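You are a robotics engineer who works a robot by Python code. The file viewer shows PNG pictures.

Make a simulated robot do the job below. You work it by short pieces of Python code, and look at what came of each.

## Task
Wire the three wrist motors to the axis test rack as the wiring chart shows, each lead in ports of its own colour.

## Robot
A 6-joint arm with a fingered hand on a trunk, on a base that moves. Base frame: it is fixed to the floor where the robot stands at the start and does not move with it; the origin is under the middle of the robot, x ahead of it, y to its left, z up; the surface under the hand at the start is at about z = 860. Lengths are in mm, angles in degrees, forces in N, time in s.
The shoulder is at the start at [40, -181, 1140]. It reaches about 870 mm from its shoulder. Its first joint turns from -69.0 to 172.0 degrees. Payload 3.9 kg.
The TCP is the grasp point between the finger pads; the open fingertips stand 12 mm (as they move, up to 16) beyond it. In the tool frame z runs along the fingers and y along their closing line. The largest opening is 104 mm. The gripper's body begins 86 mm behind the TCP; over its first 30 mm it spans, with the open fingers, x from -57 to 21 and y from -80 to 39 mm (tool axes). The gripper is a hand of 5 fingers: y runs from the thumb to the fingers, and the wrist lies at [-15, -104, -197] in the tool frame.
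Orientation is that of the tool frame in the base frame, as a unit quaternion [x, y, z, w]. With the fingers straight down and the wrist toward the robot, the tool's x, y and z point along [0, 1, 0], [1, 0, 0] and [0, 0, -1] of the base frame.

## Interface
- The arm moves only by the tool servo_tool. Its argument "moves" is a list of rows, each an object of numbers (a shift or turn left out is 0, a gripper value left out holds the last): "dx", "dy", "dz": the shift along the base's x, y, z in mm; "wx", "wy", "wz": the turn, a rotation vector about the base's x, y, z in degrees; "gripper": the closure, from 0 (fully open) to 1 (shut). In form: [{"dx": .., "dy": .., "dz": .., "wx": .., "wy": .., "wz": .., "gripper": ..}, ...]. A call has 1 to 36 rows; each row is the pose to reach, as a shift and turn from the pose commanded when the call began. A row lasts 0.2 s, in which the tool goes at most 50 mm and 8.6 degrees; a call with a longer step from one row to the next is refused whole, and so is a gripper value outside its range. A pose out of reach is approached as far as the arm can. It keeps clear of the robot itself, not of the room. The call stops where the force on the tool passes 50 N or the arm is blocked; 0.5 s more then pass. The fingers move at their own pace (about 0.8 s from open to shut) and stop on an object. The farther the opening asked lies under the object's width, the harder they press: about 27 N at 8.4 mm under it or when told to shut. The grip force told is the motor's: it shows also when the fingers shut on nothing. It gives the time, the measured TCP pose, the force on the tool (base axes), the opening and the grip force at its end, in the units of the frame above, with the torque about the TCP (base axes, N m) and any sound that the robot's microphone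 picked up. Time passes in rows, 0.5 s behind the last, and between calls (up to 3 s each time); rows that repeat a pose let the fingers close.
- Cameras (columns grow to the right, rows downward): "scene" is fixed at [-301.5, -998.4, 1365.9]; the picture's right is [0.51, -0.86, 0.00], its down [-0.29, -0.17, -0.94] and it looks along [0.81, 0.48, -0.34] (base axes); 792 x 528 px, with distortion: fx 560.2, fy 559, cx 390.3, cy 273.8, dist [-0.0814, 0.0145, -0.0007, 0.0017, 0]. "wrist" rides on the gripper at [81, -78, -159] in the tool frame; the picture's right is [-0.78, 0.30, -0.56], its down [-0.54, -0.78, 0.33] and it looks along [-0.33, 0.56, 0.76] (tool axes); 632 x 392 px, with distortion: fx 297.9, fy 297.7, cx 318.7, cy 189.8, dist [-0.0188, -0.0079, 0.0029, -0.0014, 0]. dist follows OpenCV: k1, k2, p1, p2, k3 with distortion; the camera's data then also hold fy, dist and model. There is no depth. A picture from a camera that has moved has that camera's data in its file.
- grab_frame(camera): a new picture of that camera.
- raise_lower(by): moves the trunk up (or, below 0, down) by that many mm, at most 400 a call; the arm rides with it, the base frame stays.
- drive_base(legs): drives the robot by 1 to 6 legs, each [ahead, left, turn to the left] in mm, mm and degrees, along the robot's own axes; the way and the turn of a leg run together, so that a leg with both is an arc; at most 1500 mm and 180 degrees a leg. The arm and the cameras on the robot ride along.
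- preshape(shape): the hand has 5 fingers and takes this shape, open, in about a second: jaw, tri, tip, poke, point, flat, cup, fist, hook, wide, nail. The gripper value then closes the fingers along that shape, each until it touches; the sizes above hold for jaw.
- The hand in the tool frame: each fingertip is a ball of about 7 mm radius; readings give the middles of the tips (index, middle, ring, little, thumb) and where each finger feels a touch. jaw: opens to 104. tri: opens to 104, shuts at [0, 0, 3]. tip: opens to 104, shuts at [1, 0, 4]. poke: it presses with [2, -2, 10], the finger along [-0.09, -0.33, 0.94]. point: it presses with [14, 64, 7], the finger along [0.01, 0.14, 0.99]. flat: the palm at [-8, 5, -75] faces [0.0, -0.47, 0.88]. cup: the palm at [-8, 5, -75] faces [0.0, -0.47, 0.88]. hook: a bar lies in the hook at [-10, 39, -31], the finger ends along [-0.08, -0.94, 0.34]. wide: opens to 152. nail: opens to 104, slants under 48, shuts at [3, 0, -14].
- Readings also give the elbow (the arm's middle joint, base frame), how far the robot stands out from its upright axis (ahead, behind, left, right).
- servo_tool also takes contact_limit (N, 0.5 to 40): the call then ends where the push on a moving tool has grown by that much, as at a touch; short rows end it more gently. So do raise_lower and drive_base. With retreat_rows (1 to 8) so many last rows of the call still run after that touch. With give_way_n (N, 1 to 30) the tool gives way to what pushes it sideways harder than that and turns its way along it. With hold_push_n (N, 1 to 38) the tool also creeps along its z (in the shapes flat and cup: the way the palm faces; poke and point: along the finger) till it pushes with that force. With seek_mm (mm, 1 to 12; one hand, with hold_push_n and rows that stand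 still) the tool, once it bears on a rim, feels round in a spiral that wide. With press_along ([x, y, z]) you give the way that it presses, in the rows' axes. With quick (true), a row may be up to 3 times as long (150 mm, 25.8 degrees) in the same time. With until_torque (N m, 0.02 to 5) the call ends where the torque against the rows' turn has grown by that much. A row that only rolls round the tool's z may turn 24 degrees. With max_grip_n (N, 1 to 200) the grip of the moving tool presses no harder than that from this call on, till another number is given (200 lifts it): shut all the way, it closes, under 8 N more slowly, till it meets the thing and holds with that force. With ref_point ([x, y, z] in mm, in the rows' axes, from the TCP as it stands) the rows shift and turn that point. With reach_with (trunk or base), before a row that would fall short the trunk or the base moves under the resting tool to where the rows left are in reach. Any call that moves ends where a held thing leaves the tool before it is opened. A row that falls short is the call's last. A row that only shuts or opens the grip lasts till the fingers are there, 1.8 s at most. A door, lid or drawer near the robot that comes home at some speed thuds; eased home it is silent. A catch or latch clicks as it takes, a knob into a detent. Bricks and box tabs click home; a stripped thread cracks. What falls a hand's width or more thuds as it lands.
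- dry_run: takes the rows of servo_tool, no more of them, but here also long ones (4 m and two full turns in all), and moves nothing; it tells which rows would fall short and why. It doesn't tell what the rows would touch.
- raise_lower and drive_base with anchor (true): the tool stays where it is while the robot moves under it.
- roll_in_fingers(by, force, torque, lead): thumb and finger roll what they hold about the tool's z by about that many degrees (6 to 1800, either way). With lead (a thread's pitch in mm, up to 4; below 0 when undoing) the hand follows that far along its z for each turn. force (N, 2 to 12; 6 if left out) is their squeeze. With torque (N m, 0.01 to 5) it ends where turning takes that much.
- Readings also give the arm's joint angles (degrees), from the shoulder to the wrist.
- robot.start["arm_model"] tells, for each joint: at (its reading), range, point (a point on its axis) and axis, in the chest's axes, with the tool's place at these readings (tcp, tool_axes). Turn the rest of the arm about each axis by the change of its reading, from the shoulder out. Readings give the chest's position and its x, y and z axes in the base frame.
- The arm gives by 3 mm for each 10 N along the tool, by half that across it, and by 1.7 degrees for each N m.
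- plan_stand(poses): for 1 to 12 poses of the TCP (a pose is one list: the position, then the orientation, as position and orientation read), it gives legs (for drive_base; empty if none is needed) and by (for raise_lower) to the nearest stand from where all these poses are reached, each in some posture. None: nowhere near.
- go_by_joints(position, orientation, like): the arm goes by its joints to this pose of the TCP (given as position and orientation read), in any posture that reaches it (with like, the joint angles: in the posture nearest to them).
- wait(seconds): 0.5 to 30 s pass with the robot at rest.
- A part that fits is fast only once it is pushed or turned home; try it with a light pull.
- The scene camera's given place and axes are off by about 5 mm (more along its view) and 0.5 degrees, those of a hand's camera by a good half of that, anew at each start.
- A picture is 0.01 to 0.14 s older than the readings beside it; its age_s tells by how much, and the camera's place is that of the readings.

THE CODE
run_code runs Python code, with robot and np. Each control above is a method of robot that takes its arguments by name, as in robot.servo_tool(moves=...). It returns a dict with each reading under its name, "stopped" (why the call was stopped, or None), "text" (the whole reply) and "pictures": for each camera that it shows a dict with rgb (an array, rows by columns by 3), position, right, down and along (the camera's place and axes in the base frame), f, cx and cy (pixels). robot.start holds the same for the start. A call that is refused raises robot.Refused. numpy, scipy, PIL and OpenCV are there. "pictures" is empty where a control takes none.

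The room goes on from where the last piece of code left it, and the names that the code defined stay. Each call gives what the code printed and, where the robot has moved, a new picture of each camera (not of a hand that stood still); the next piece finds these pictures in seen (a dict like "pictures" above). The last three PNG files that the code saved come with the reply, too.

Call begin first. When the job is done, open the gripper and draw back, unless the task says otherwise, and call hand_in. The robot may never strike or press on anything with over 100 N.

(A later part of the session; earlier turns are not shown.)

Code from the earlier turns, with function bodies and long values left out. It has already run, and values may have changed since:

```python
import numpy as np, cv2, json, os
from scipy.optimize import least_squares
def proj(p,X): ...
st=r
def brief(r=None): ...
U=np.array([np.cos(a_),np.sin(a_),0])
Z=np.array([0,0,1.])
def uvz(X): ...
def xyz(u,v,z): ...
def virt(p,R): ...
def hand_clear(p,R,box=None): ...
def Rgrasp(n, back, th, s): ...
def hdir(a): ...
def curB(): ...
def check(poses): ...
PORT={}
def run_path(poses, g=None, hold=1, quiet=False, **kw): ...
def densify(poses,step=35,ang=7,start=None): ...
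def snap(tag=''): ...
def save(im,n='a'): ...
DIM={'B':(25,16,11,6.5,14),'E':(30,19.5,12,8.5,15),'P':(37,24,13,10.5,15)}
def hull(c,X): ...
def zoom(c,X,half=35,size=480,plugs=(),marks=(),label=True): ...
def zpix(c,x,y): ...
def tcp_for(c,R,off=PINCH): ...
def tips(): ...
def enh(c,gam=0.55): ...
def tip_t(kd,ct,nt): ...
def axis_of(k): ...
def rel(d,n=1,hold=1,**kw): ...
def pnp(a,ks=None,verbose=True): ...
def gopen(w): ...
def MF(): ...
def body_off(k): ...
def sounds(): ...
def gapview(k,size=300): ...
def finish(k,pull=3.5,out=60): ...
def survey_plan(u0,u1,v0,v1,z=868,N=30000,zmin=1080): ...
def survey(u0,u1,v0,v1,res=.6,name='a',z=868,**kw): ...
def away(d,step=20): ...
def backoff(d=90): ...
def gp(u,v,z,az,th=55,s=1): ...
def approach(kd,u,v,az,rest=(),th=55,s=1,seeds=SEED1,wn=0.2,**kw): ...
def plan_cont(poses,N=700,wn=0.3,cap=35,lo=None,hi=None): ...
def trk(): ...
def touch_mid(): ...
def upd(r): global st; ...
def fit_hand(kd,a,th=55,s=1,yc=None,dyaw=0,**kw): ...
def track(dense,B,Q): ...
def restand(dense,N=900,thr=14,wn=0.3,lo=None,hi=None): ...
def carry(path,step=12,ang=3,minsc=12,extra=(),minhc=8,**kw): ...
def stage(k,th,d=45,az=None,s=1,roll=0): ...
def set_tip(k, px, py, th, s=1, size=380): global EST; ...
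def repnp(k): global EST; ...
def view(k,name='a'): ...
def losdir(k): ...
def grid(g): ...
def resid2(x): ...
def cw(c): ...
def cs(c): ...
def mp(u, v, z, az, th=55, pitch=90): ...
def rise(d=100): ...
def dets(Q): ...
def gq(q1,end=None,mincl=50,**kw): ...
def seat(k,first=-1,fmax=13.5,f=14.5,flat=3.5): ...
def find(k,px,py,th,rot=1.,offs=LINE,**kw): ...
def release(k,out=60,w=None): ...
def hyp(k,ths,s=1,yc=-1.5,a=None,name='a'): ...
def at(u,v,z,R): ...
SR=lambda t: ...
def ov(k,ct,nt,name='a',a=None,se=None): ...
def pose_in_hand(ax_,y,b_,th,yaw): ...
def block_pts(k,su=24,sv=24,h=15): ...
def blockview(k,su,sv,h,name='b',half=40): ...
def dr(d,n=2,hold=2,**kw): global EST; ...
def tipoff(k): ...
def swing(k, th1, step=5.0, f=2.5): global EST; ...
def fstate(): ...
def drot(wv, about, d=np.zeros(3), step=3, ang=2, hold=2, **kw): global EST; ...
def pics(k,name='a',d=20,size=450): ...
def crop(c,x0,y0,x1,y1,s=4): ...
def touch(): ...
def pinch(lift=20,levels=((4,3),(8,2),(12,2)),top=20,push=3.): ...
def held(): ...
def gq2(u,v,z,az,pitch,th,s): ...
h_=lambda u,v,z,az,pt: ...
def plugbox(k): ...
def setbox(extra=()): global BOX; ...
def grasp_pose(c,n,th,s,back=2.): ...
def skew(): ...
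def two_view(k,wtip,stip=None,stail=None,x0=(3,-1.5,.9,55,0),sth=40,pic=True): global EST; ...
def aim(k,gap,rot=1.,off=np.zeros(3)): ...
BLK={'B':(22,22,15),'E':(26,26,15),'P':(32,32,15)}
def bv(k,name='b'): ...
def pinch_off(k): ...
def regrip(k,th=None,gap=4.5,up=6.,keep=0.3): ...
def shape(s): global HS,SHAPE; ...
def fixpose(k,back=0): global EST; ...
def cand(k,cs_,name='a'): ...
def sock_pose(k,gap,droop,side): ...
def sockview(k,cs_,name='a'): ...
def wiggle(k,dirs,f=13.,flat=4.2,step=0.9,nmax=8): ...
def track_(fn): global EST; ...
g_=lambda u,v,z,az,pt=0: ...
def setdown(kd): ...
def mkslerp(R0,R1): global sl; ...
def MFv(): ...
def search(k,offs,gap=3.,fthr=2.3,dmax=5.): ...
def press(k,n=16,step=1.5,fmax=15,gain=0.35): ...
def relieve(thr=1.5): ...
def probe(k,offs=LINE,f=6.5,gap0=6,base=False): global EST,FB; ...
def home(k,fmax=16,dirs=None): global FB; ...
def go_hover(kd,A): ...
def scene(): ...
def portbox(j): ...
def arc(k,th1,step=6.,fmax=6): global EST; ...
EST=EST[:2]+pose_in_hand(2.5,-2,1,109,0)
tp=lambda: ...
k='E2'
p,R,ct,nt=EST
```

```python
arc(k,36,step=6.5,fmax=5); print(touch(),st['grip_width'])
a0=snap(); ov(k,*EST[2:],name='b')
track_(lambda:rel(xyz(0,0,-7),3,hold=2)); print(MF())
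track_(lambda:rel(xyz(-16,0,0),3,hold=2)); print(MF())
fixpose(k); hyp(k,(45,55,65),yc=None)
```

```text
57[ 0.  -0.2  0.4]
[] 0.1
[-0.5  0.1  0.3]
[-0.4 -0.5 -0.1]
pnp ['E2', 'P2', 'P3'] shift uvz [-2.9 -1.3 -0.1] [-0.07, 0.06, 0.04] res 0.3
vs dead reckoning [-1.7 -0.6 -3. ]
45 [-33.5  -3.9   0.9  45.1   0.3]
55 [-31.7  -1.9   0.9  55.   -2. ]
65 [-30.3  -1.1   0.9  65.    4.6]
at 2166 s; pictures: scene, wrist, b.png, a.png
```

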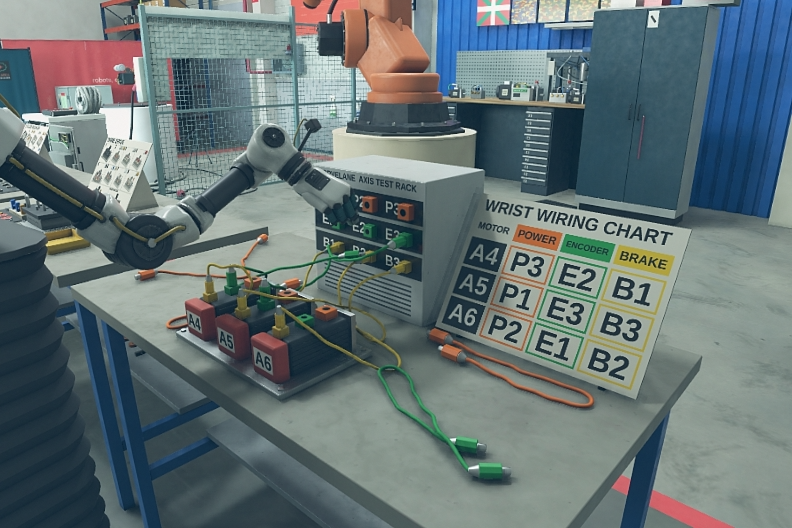

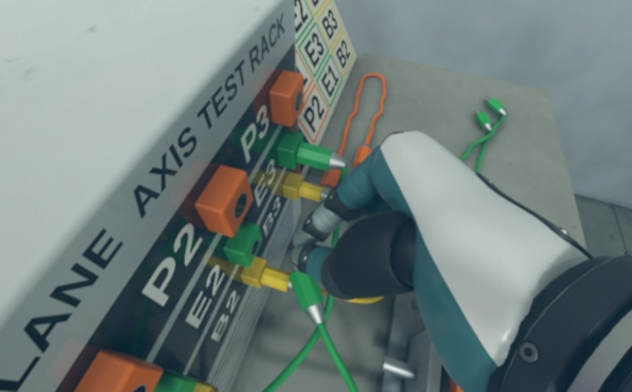

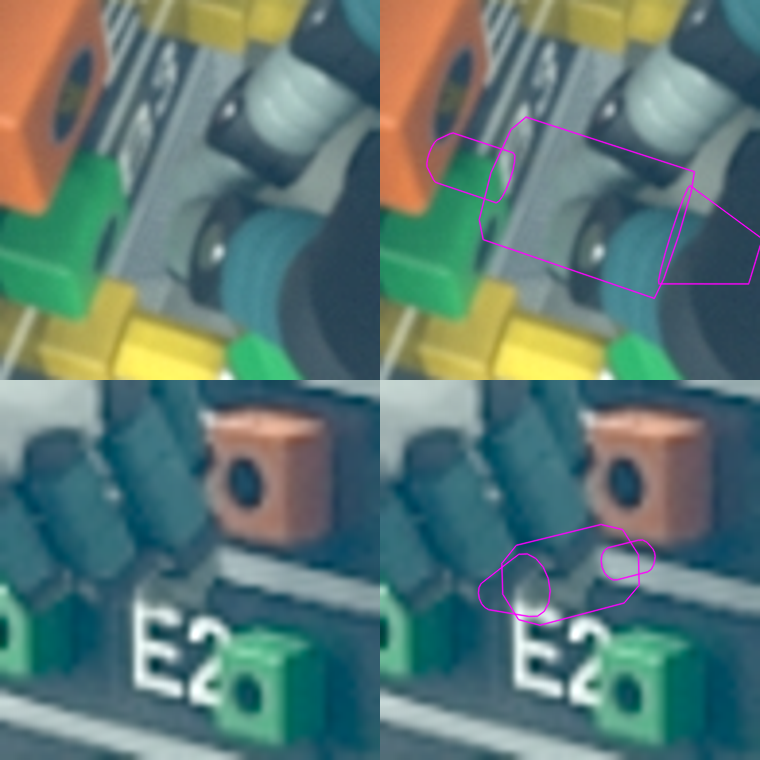

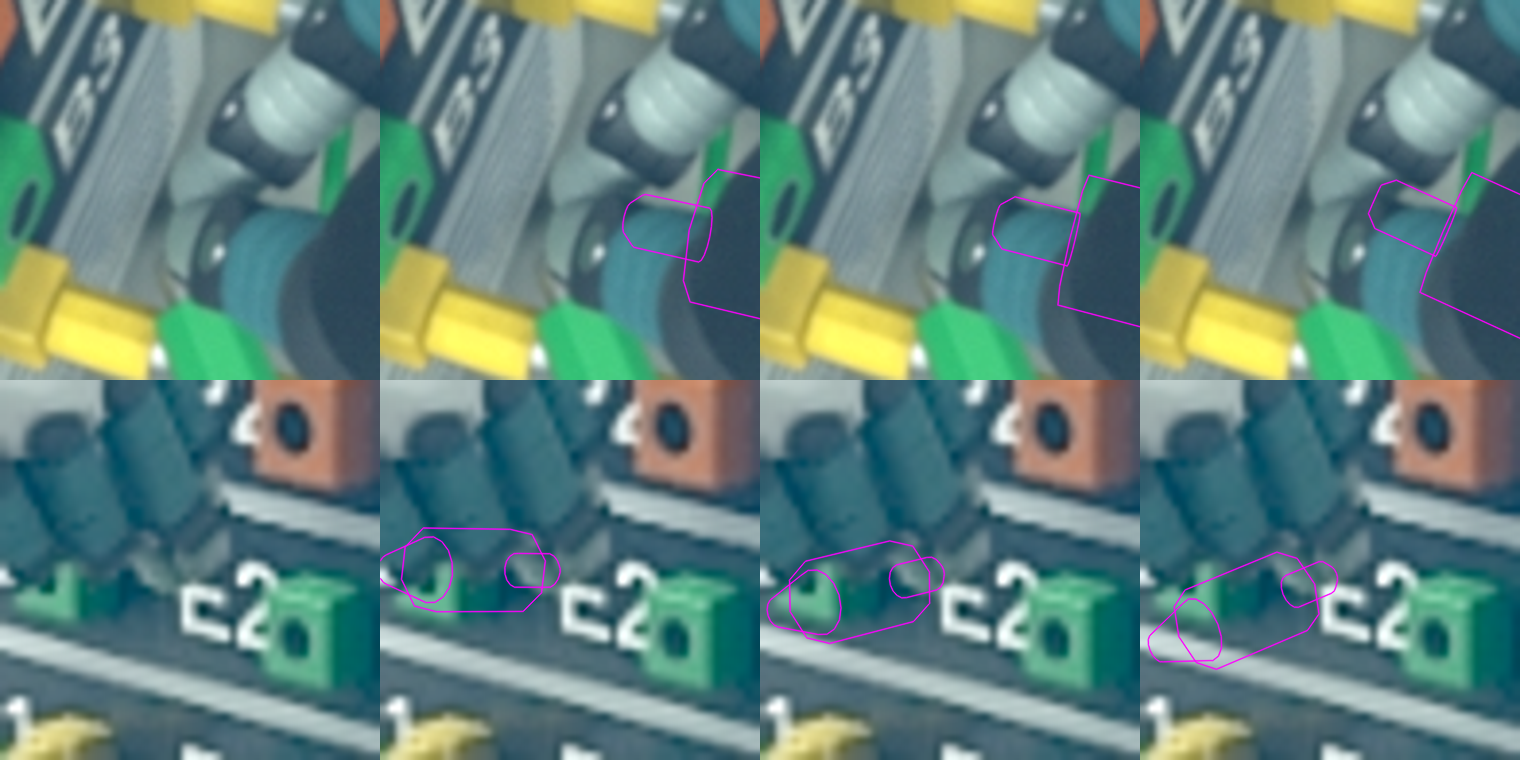

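```python
print(sounds())
a1=snap()
upd(robot.servo_tool(moves=[{'gripper':gopen(40)}]*2))
track_(lambda:rel(xyz(-25,0,25),3,hold=2)); a2=snap()
se=scene()
X=xyz(690,-235,1025)
save(np.hstack([zoom(enh(a1,.8),X,80,520),zoom(enh(a2,.8),X,80,520),zoom(enh(se,.7),X,100,520)]),'a')
```

```text
[]
at 2169 s; pictures: scene, wrist, a.png
```

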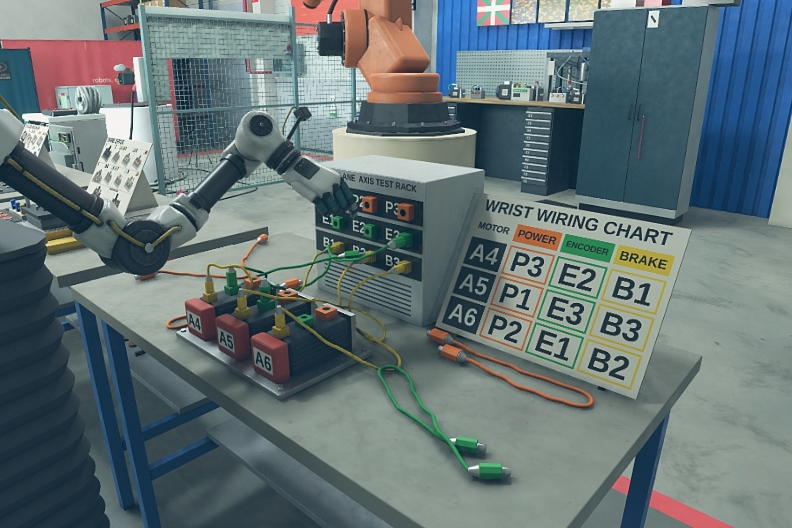

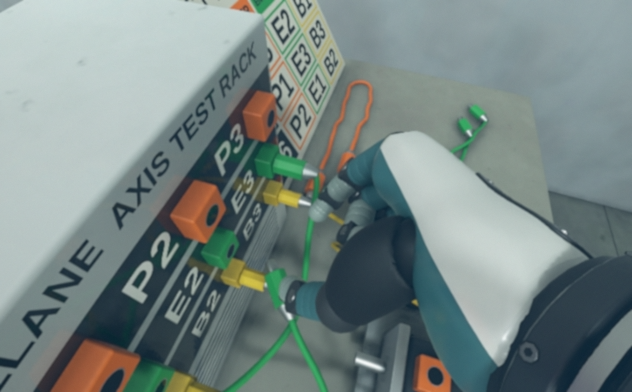

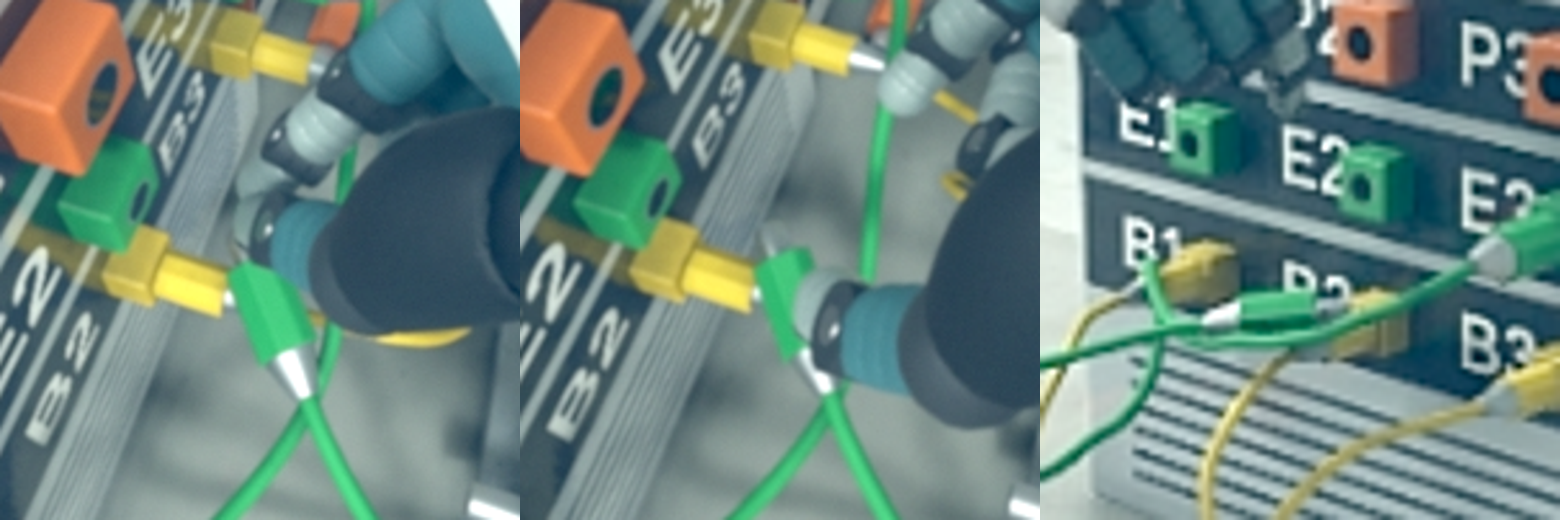

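```python
def fixcam(a):
    p,R,ob=pnp(a,ks=[j for j in PORT if j[0]!='A']);return dict(virt(p,R),rgb=a['rgb']),p,R
c1,p1,R1=fixcam(a1);c2,p2,R2=fixcam(a2)
def fit_pts(kd,obs,x0):
    L=DIM[kd][0]/2+DIM[kd][2];Lt=DIM[kd][0]/2+DIM[kd][4]
    def pose(x): return xyz(*x[:3]),hdir(x[3])*np.cos(np.radians(x[4]))+Z*np.sin(np.radians(x[4]))
    def res(x):
        c_,n_=pose(x);return np.concatenate([(proj(c,c_+n_*(L if w=='tip' else -Lt))[0]-px)/sg for c,w,px,sg in obs])
    s=least_squares(res,x0);print(s.x.round(1),s.fun.round(1));return pose(s.x)
X=xyz(690,-235,1025)
for c,h in((c1,80),(c2,80),(se,100)): zoom(c,X,h,520)
for c,a in((c1,a1),(c2,a2)): zoom(a,X,80,520); c['zoom']=a['zoom']
obs=[(c1,'tail',zpix(c1,308,398),1),(c2,'tail',zpix(c2,312,392),1),(c2,'tip',zpix(c2,245,230),1),(se,'tail',zpix(se,163,322),.7),(se,'tip',zpix(se,305,305),1.5)]
cW,nW=fit_pts('E',obs,[690,-235,1025,-45,0])
yy=np.cross(Z,nW);yy/=np.linalg.norm(yy)
save(np.vstack([np.hstack([zoom(enh(c,.8),cW,h,420) for c,h in((c1,45),(c2,45),(se,55))]),np.hstack([zoom(enh(c,.8),cW,h,420,[('E',cW,nW,yy)]) for c,h in((c1,45),(c2,45),(se,55))])]),'a')
```

```text
pnp ['E2', 'P2', 'P3'] shift uvz [-2.9 -1.3 -0.1] [-0.07, 0.06, 0.04] res 0.3
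pnp ['E2', 'P2', 'P3'] shift uvz [-1.4 -1.1  0.1] [-0.0, 0.05, -0.01] res 0.2
[ 684.7 -227.5 1003.5  -47.3    4. ] [ 0.4 -0.1 -0.1  0.7 -0.4 -0.7 -0.1 -0.1  0.6  0.8]
at 2169 s; pictures: a.png
```

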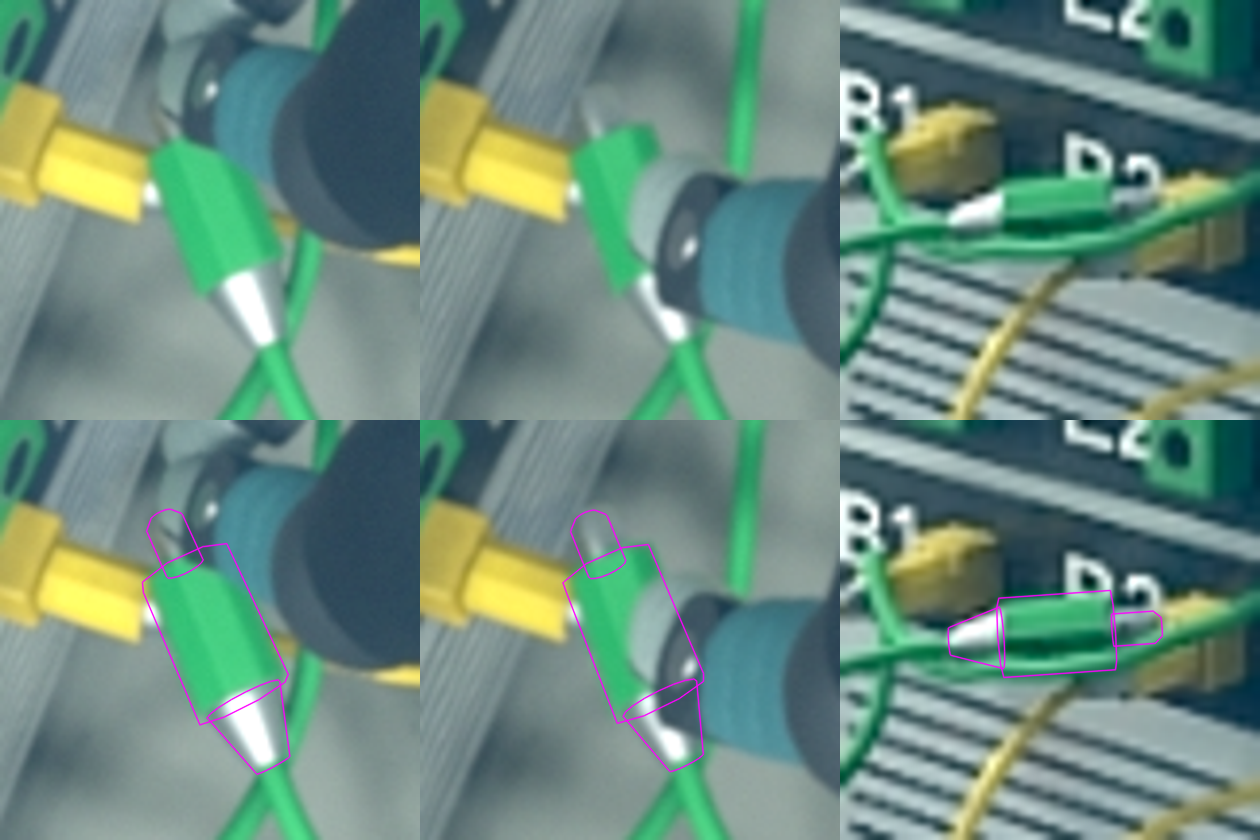

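```python
def ray(c,px):
    # numeric ray through a pixel
    f=lambda d:proj(c,c['position']+200*(c['along']+d[0]*c['right']+d[1]*c['down']))[0]-px
    d=least_squares(f,[0,0]).x;v=c['along']+d[0]*c['right']+d[1]*c['down'];return v/np.linalg.norm(v)
def tri_curve(cA,pxA,cB,curve):
    curve=np.array(curve);tt=np.linspace(0,len(curve)-1,400);C=np.stack([np.interp(tt,np.arange(len(curve)),curve[:,i]) for i in(0,1)],1)
    v=ray(cA,pxA);ds=np.linspace(120,520,800);X=cA['position']+ds[:,None]*v;Q=proj(cB,X);D=np.linalg.norm(Q[:,None]-C[None],axis=2).min(1);i=D.argmin();return X[i],D[i]
zoom(se,cW,55,420);curve=[zpix(se,x-840,y) for x,y in((1260,185),(1180,215),(1110,243),(1040,250),(960,250),(900,240),(875,160))]
zoom(c2,cW,45,420)
for px in((328,10),(320,160),(282,335),(225,415)): X_,d_=tri_curve(c2,zpix(c2,*px),se,curve);print(uvz(X_),round(d_,1))
for az in(-47,-40,-33):
    for th in(46,50,55):
        n_=hdir(az);print(az,th,np.round(hand_clear(*tcp_for(cW-2*n_,Rgrasp(n_,Z,th,1))),1),end=' | ')
    print()
print(curB())
save(np.hstack([zoom(enh(se,.7),PORT['B2'],75,600,[('B',PORT['B2']-axis_of('B2')*12.1,axis_of('B2'),Z),('B',PORT['B3']-axis_of('B2')*12.1,axis_of('B2'),Z)],marks=[PORT['E2'],PORT['E1']]),zoom(enh(se,.7),PORT['B2'],75,600)]),'a')
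```

```text
[ 674.  -275.9 1013.8] 0.1
[ 666.1 -245.6 1002.2] 0.1
[ 662.9 -209.6  994.8] 0.0
[ 669.5 -192.1  990.2] 0.1
-47 46 [14.3 22. ] | -47 50 [ 8.3 22. ] | -47 55 [ 2.5 22. ] | 
-40 46 [25.9  0. ] | -40 50 [18.3 22. ] | -40 55 [ 9.5 22. ] | 
-33 46 [26.4  0. ] | -33 50 [26.4  0. ] | -33 55 [18.1 22. ] | 
[ 18.   93.1   8.4 193.5]
at 2169 s; pictures: a.png
```

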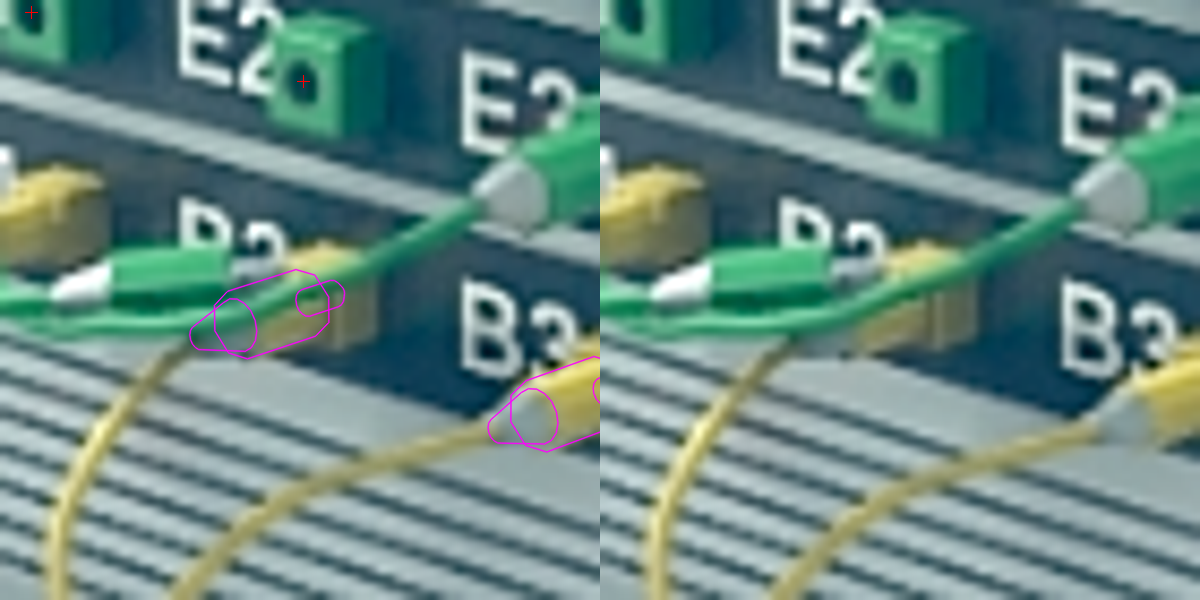

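```python
azg=-37;ng=hdir(azg)
pg,Rg=grasp_pose(cW,ng,50,1,back=1.)
path=[(pg+60*Z-25*U,Rg),(pg+25*Z,Rg)]
sc,hc=check(path+[(pg,Rg),(pg+30*Z,Rg),stage(k,56,30),stage(k,58,-15)])
if sc>15 and hc>5:
    upd(robot.servo_tool(moves=[{'gripper':gopen(30)}]))
    ok=run_path(densify(path,8,3),hold=2);brief()
    a3=snap();p3,R3,ob=pnp(a3,ks=[j for j in PORT if j[0]!='A']);c3=dict(virt(p3,R3),rgb=a3['rgb']);se=scene()
    save(np.hstack([zoom(enh(c3,.8),cW,50,480),zoom(enh(c3,.8),cW,50,480,[('E',cW,nW,yy),('B',PORT['B2']-axis_of('B2')*12.1,axis_of('B2'),Z)]),zoom(enh(se,.7),cW,70,480,marks=list(tips()[[0,4]]))]),'a')
```

```text
path score 15.5 endq [ 42.    8.9   0.   64.3 -33.1 -80.7 103.3] hand clear [21.  4.]
p [625.4, -353.9, 1030.7] F [0.19, -0.52, -0.22] T [-0.03, 0.0, -0.02] w 29.5 gf 0.1 q [49.2, 1.8, 0.0, 43.9, -49.9, -93.6, 145.3] 
p [625.4, -353.9, 1030.7] F [0.19, -0.52, -0.22] T [-0.03, 0.0, -0.02] w 29.5 gf 0.1 q [49.2, 1.8, 0.0, 43.9, -49.9, -93.6, 145.3] 
pnp ['P2', 'P3'] shift uvz [-3.1 -0.4 -0.6] [-0.01, -0.07, 0.08] res 0.2
at 2174 s; pictures: scene, wrist, a.png
```

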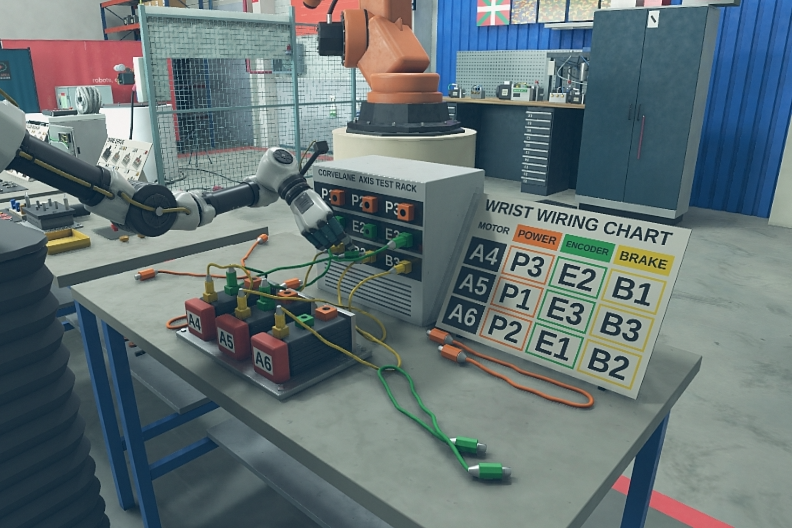

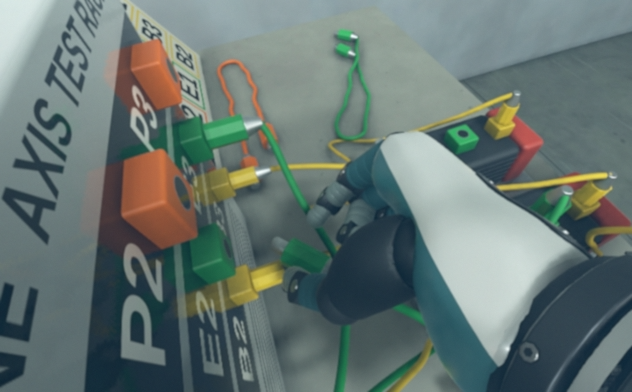

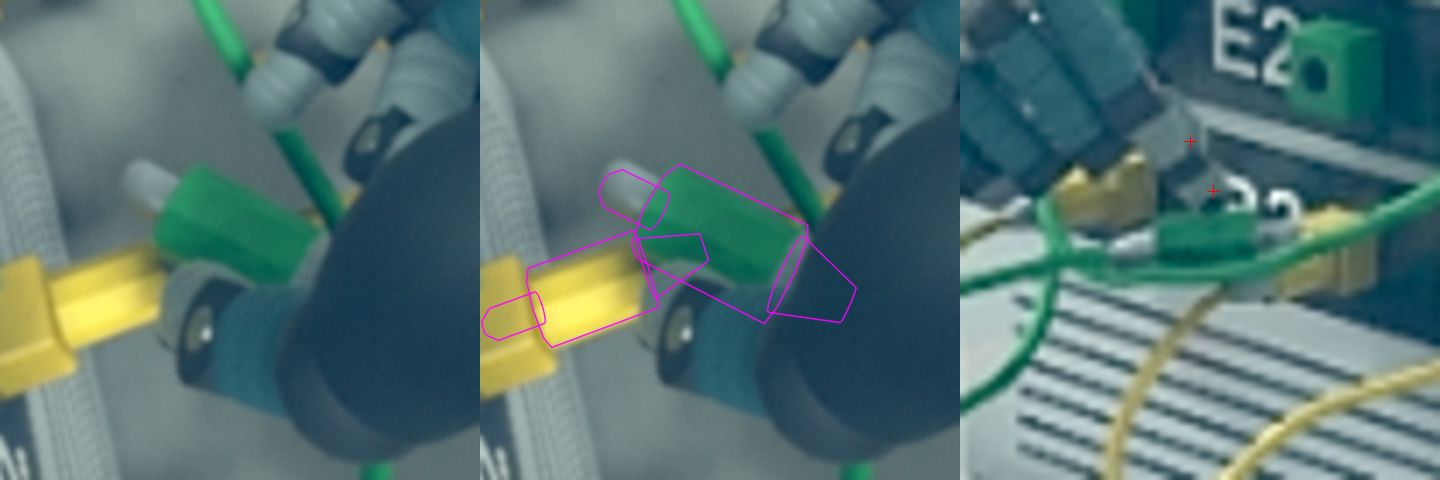

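```python
zoom(c3,cW,50,480)
obs2=obs+[(c3,'tip',zpix(c3,131,172),.7)]
cW,nW=fit_pts('E',obs2,[685,-227,1003,-47,4])
pg,Rg=grasp_pose(cW,ng,50,1,back=0.5)
EST=(p3,R3)+EST[2:]
upd(robot.servo_tool(moves=[{'gripper':gopen(27)}]))
d=pg-p3;print(uvz(d))
track_(lambda:rel(d+12*Z,3,hold=1));print(MF())
for i in range(4):
    track_(lambda:rel(-3*Z,2,hold=2));print(MF(),touch())
    if np.linalg.norm(MFv())>2.5:break
print(uvz(pg-EST[0]))
a4=snap();p4,R4,ob=pnp(a4,ks=[j for j in PORT if j[0]!='A']);c4=dict(virt(p4,R4),rgb=a4['rgb']);se=scene();print(uvz(pg-p4))
tt=p4+np.array(st['fingertips'])[[0,4]]@R4.T
save(np.hstack([zoom(enh(c4,.8),cW,40,480),zoom(enh(c4,.8),cW,40,480,[('E',cW,nW,yy)],marks=list(tt)),zoom(enh(se,.7),cW,60,480,marks=list(tt))]),'a')
```

```text
[ 683.8 -227.8 1004.8  -49.     6.6] [ 0.6  0.3 -0.   1.   1.2 -1.9 -0.3 -0.1  0.4  0.2 -0.7  0.8]
[  1.5  -0.3 -23.2]
[-0.   0.1 -0.4]
[-0.  -0.  -0.6] []
[-0.  -0.2  0.6] []
[-0.4 -0.4 -0.1] []
[-0.1 -0.1 -0.2] []
[ 0.5 -0.   0.2]
pnp ['P2', 'P3'] shift uvz [-2.1 -1.   0.3] [0.04, -0.14, 0.01] res 0.1
[-0.3  0.4 -0.6]
at 2179 s; pictures: scene, wrist, a.png
```

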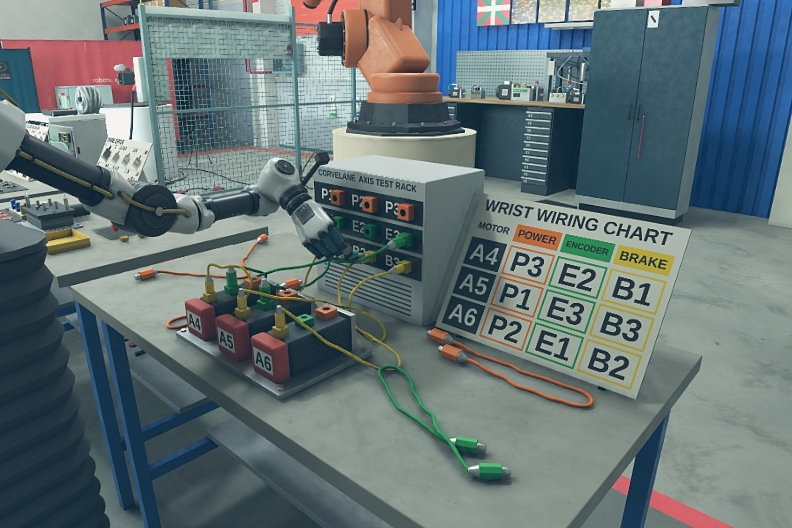

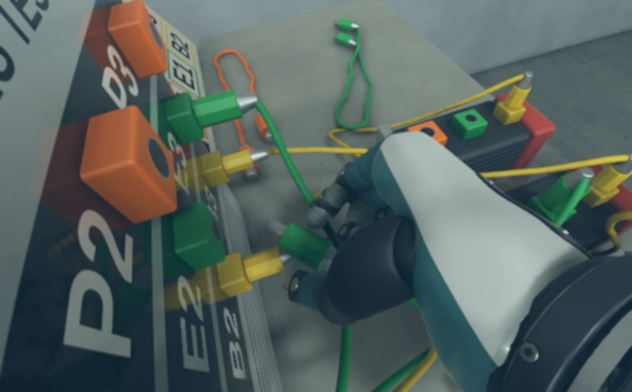

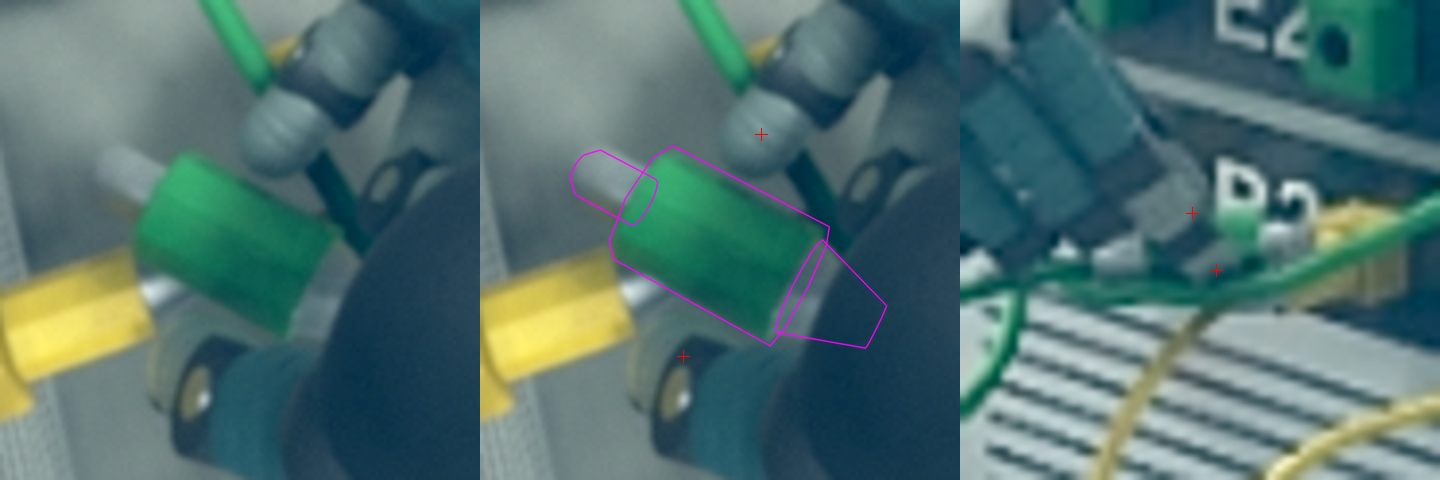

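```python
EST=(p4,R4)+EST[2:]
track_(lambda:rel(-1.5*Z,1,hold=1))
for f,m in((4,3),(8,2),(12,2),(14,1)):
    upd(robot.servo_tool(moves=[{'gripper':1}]*m,max_grip_n=f));print(f,st['grip_width'],st['grasp_force'],MF(),*skew())
print(touch())
track_(lambda:rel(14*Z-4*U,4,hold=2));print(MF(),st['grip_width'],touch(),*skew())
fixpose(k);hyp(k,(45,55,65),yc=None)
```

```text
4 15.4 3.7 [0.1 0.1 0.2] [ 1.4 30.1  1.3] [ 0.7 -1.1  3.8]
8 16.2 6.6 [-0.1  0.1  1.1] [-1.2 27.2  1.3] [ 1.1 -0.5  2. ]
12 14.5 11.5 [-0.8  0.8  2.1] [-0.4 26.   0.4] [1.1 0.1 3.5]
14 14.7 14.0 [-0.7  0.3  2.5] [ 0.1 25.4  2. ] [0.8 0.4 2.7]
['touch: [[0.3, 10.0, 5.4], -, -, -, [-0.8, -8.6, 3.4]]']
[ 0.4 -0.2  1.1] 0.0 [] [ 1.4 12.1  0.5] [0.6 0.5 3.2]
pnp ['P2', 'P3'] shift uvz [-2.1 -0.3 -0.4] [-0.04, -0.07, 0.06] res 0.2
vs dead reckoning [-0.5  2.5 -0.6]
45 [-3.5 -8.5  1.  45.  16.9]
55 [-3.  -8.   1.  55.  15.1]
65 [-2.3 -7.4  1.  64.9 11.7]
at 2185 s; pictures: scene, wrist, a.png
```

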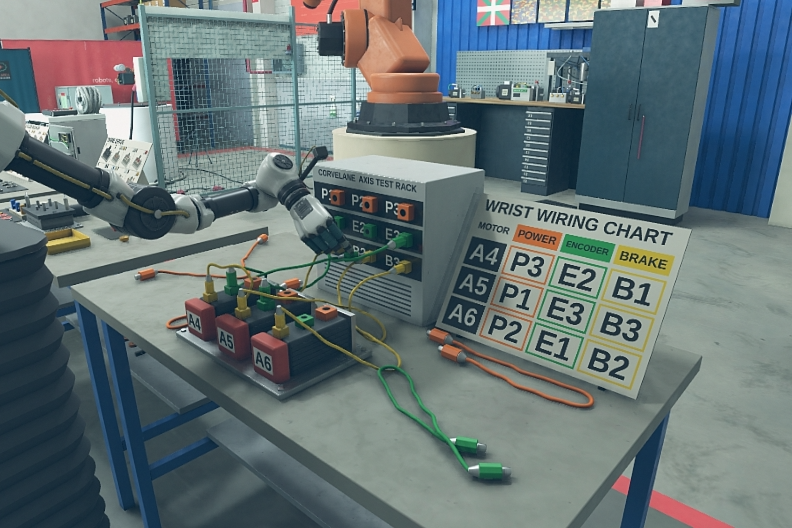

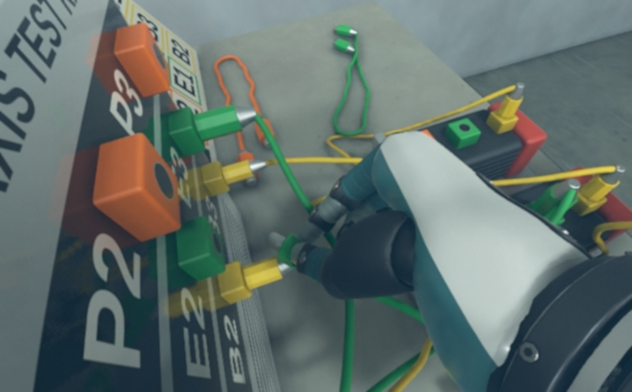

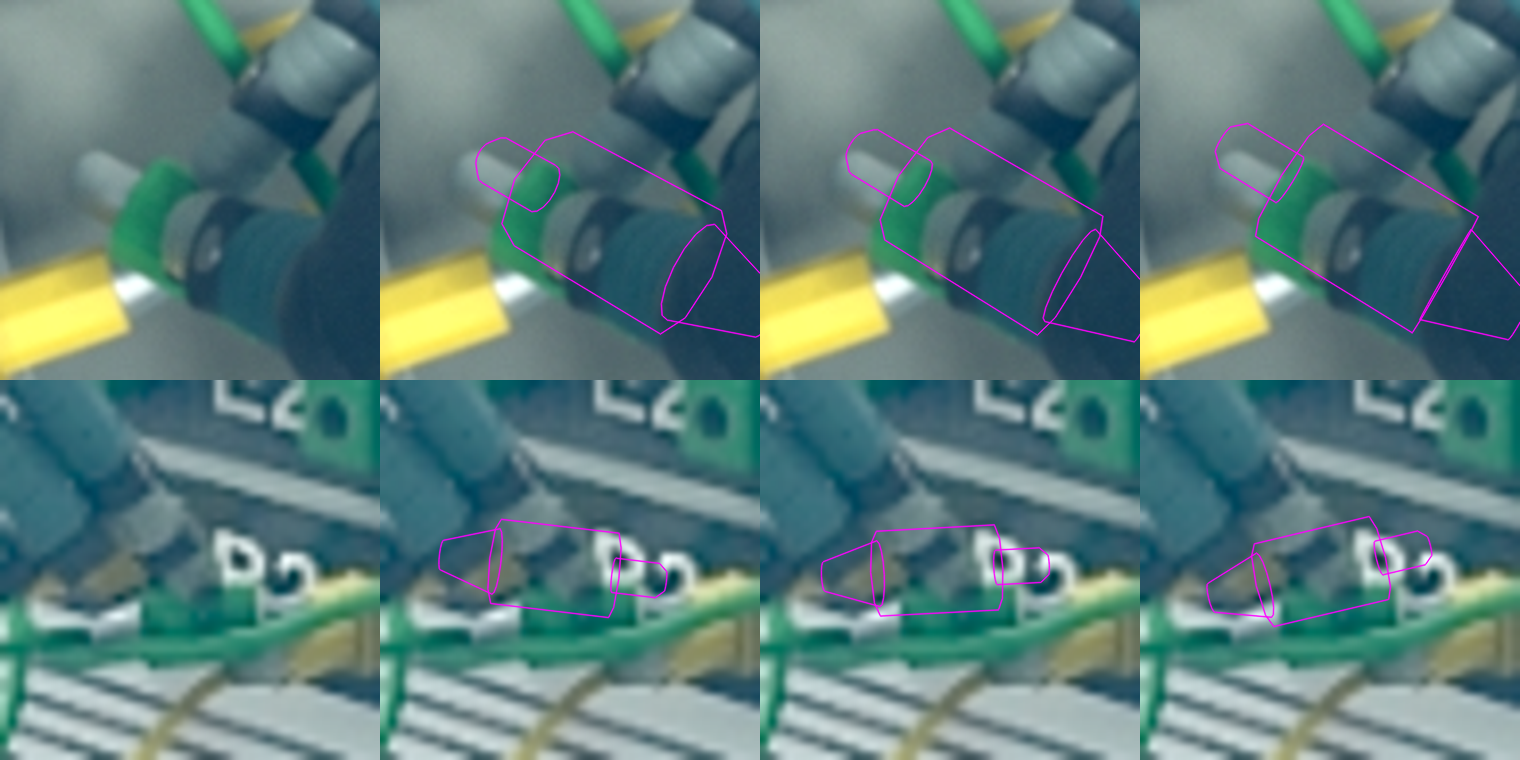

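```python
upd(robot.servo_tool(moves=[{'gripper':gopen(27)}]*2))
a5=snap();p5,R5,ob=pnp(a5,ks=[j for j in PORT if j[0]!='A']);c5=dict(virt(p5,R5),rgb=a5['rgb']);se=scene();EST=(p5,R5)+EST[2:]
t1=zoom(enh(c5,.8),cW,40,480,[('E',cW,nW,yy)]);t2=zoom(enh(se,.7),cW,50,480,[('E',cW,nW,yy)])
d=pg-4.5*Z-p5;print(uvz(d))
track_(lambda:rel(d+9*Z,2,hold=1));print(MF())
for i in range(3):
    track_(lambda:rel(-3*Z,2,hold=2));print(MF(),touch())
    if np.linalg.norm(MFv())>2.5:break
print(uvz(pg-EST[0]))
a4=snap();p4,R4,ob=pnp(a4,ks=[j for j in PORT if j[0]!='A']);c4=dict(virt(p4,R4),rgb=a4['rgb']);se=scene();print(uvz(pg-p4))
tt=p4+np.array(st['fingertips'])[[0,4]]@R4.T
save(np.vstack([np.hstack([t1,t2,t2*0]),np.hstack([zoom(enh(c4,.8),cW,40,480),zoom(enh(c4,.8),cW,40,480,[('E',cW,nW,yy)],marks=list(tt)),zoom(enh(se,.7),cW,50,480,marks=list(tt))])]),'a')
```

```text
pnp ['P2', 'P3'] shift uvz [-2.2 -0.4 -0.5] [-0.01, -0.08, 0.07] res 0.2
[  3.9   0.2 -16.8]
[ 0.8 -0.3 -0.2]
[-0.  -0.2 -0.4] []
[ 0.  -0.7  0.3] []
[0.8 0.1 0.3] []
[-1.3  0.4  4.1]
pnp ['P2', 'P3'] shift uvz [-2.6 -0.4 -0.8] [0.04, -0.11, -0.01] res 0.1
[-0.8  0.5  4.4]
at 2195 s; pictures: scene, wrist, a.png
```

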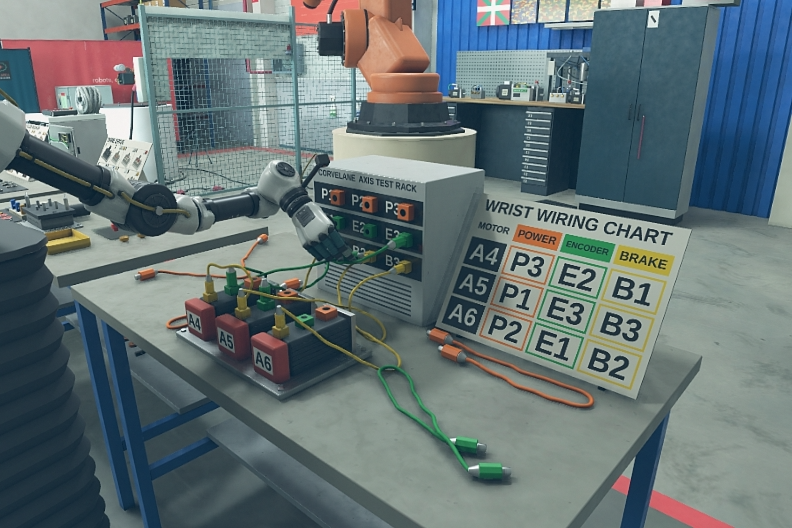

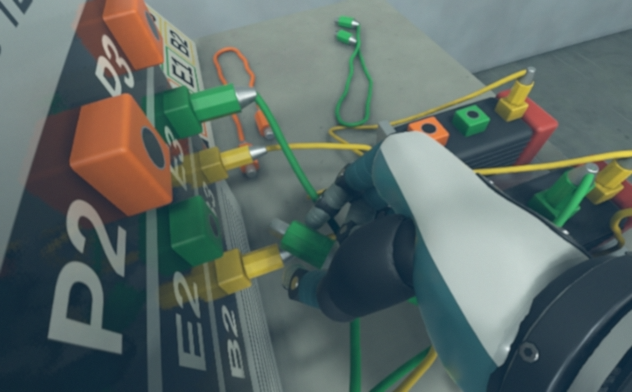

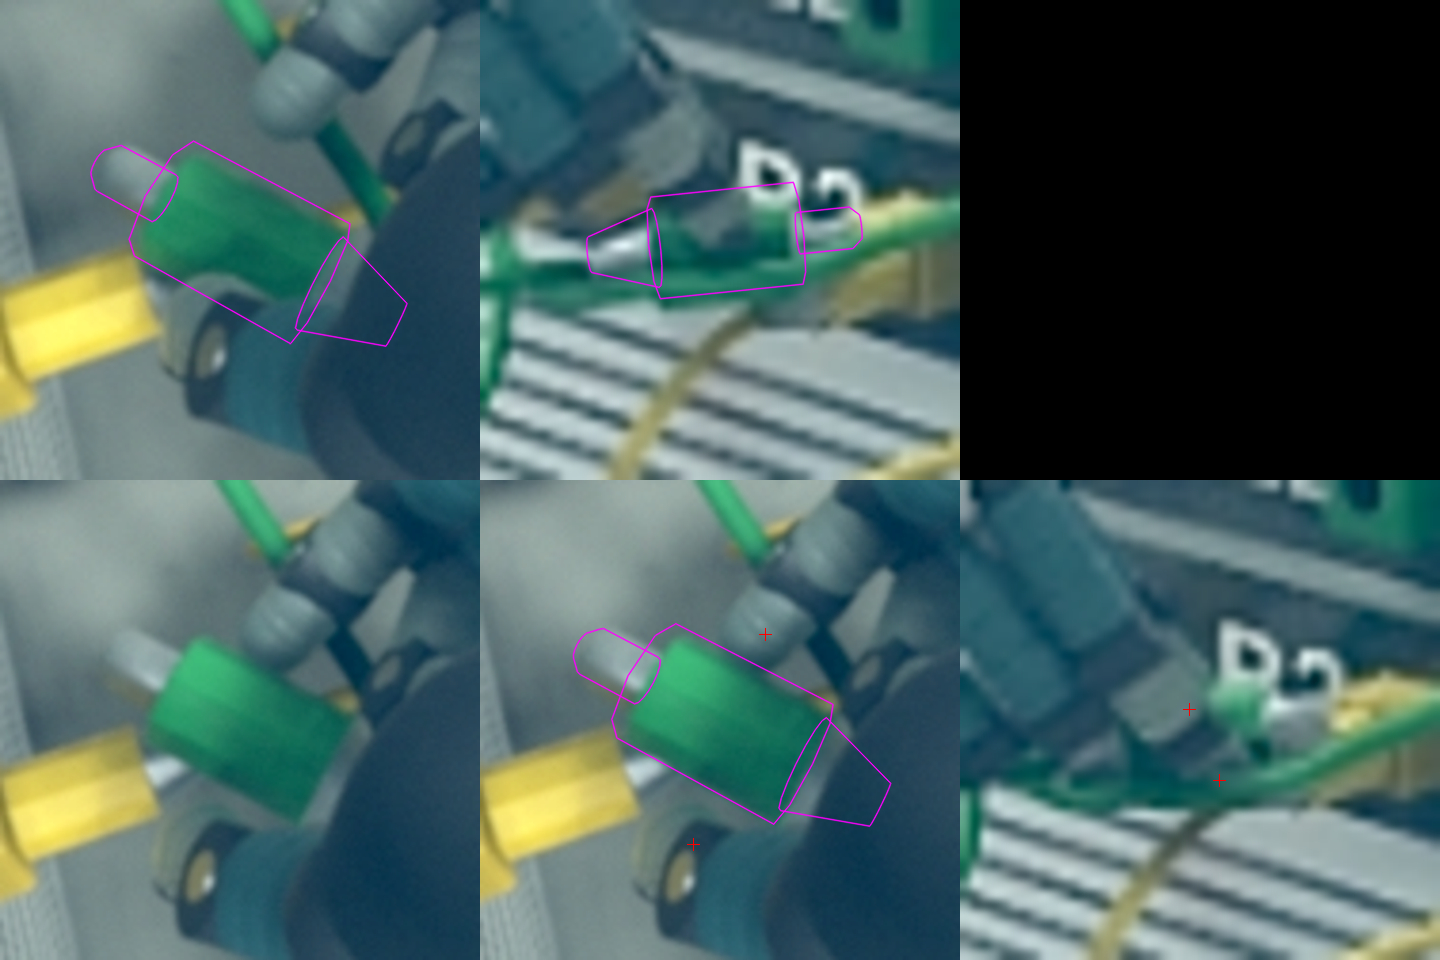

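```python
EST=(p4,R4)+EST[2:]
for f,m in((4,3),(8,2)):
    upd(robot.servo_tool(moves=[{'gripper':1}]*m,max_grip_n=f));print(f,st['grip_width'],st['grasp_force'],MF(),*skew(),touch(),np.array(st['fingertips'])[[0,4]])
hyp(k,(50,60),yc=None)
```

```text
4 12.2 4.5 [0.  0.  0.4] [ 0.5 30.8 -0.1] [0.4 0.9 4. ] ['touch: [[1.0, 10.9, 3.6], -, -, -, [-0.5, -8.7, 3.7]]'] [[  0.6  16.3   3.9]
 [  0.1 -14.5   4. ]]
8 12.3 8.5 [-0.4  0.5  0.3] [ 0.3 30.7  1.5] [0.  0.2 3. ] ['touch: [[0.7, 10.9, 3.7], -, -, -, [0.0, -8.8, 3.1]]'] [[  0.2  15.5   3.8]
 [ -0.1 -15.2   2.3]]
50 [-2.1 -0.9  1.  50.  21.3]
60 [-1.1 -0.3  1.1 59.9 14.9]
at 2197 s; pictures: scene, wrist, a.png
```

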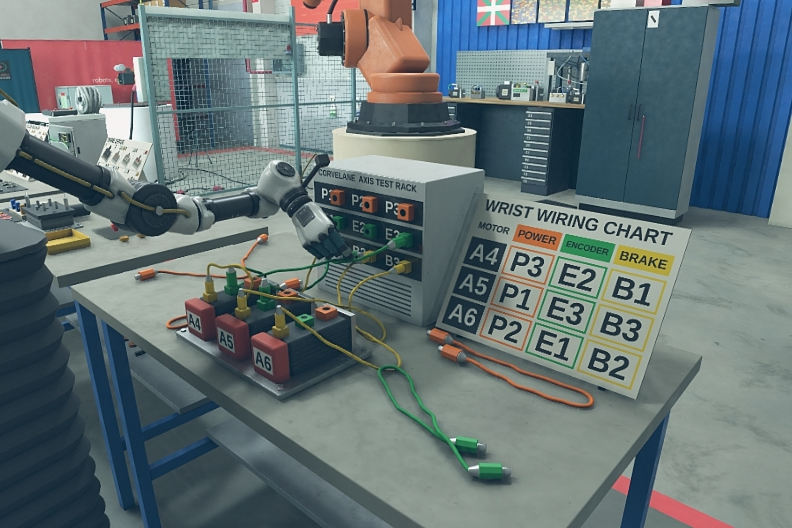

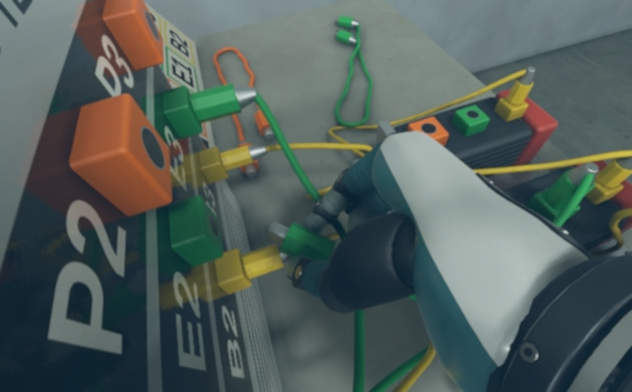

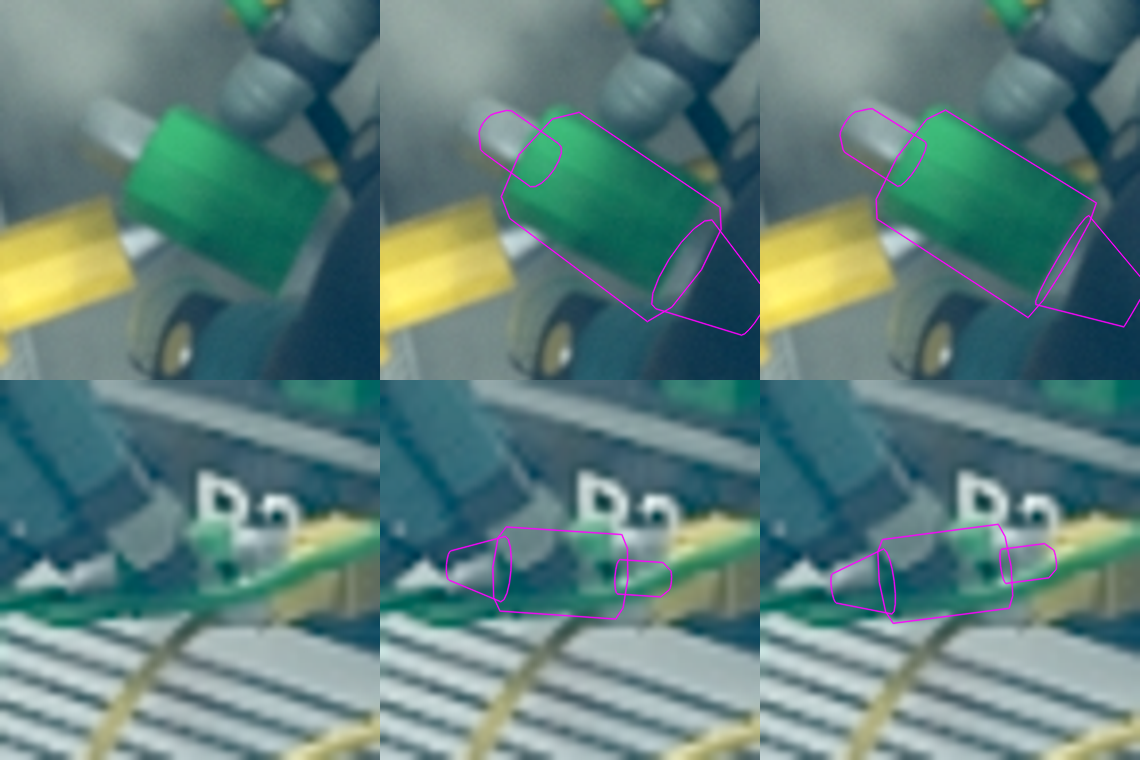

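```python
track_(lambda:rel(3*Z,1,hold=1))
for f,m in((11,1),(14,1)):
    upd(robot.servo_tool(moves=[{'gripper':1}]*m,max_grip_n=f));print(f,st['grip_width'],st['grasp_force'],MF(),*skew(),touch())
track_(lambda:rel(14*Z-4*U,4,hold=2));print(MF(),st['grip_width'],touch(),*skew())
fixpose(k);hyp(k,(55,65),yc=None)
```

```text
11 12.3 11.1 [-0.4  0.6 -0.4] [ 0.6 29.5  0.1] [-0.1  0.8  3.8] ['touch: [[0.7, 11.1, 3.9], -, -, -, [-0.8, -9.0, 2.5]]']
14 12.9 14.4 [-0.3  0.1 -0.6] [ 1.8 28.8  0.6] [0.5 0.4 4. ] ['touch: [[0.9, 11.3, 3.6], -, -, -, [-1.2, -9.1, 2.9]]']
[-0.6  0.6 -0. ] 13.0 ['touch: [[1.8, 11.1, 4.3], -, -, -, [-0.8, -8.8, 3.0]]'] [ 2.1 28.8  1. ] [0.4 0.4 3.8]
pnp ['P2', 'P3'] shift uvz [-2.4 -0.2 -1. ] [-0.02, -0.06, 0.09] res 0.2
vs dead reckoning [ 0.4  0.5 -0.2]
55 [-3.1 -1.8  1.  55.  14.1]
65 [-1.7 -1.3  1.1 64.9  9.9]
at 2200 s; pictures: scene, wrist, a.png
```

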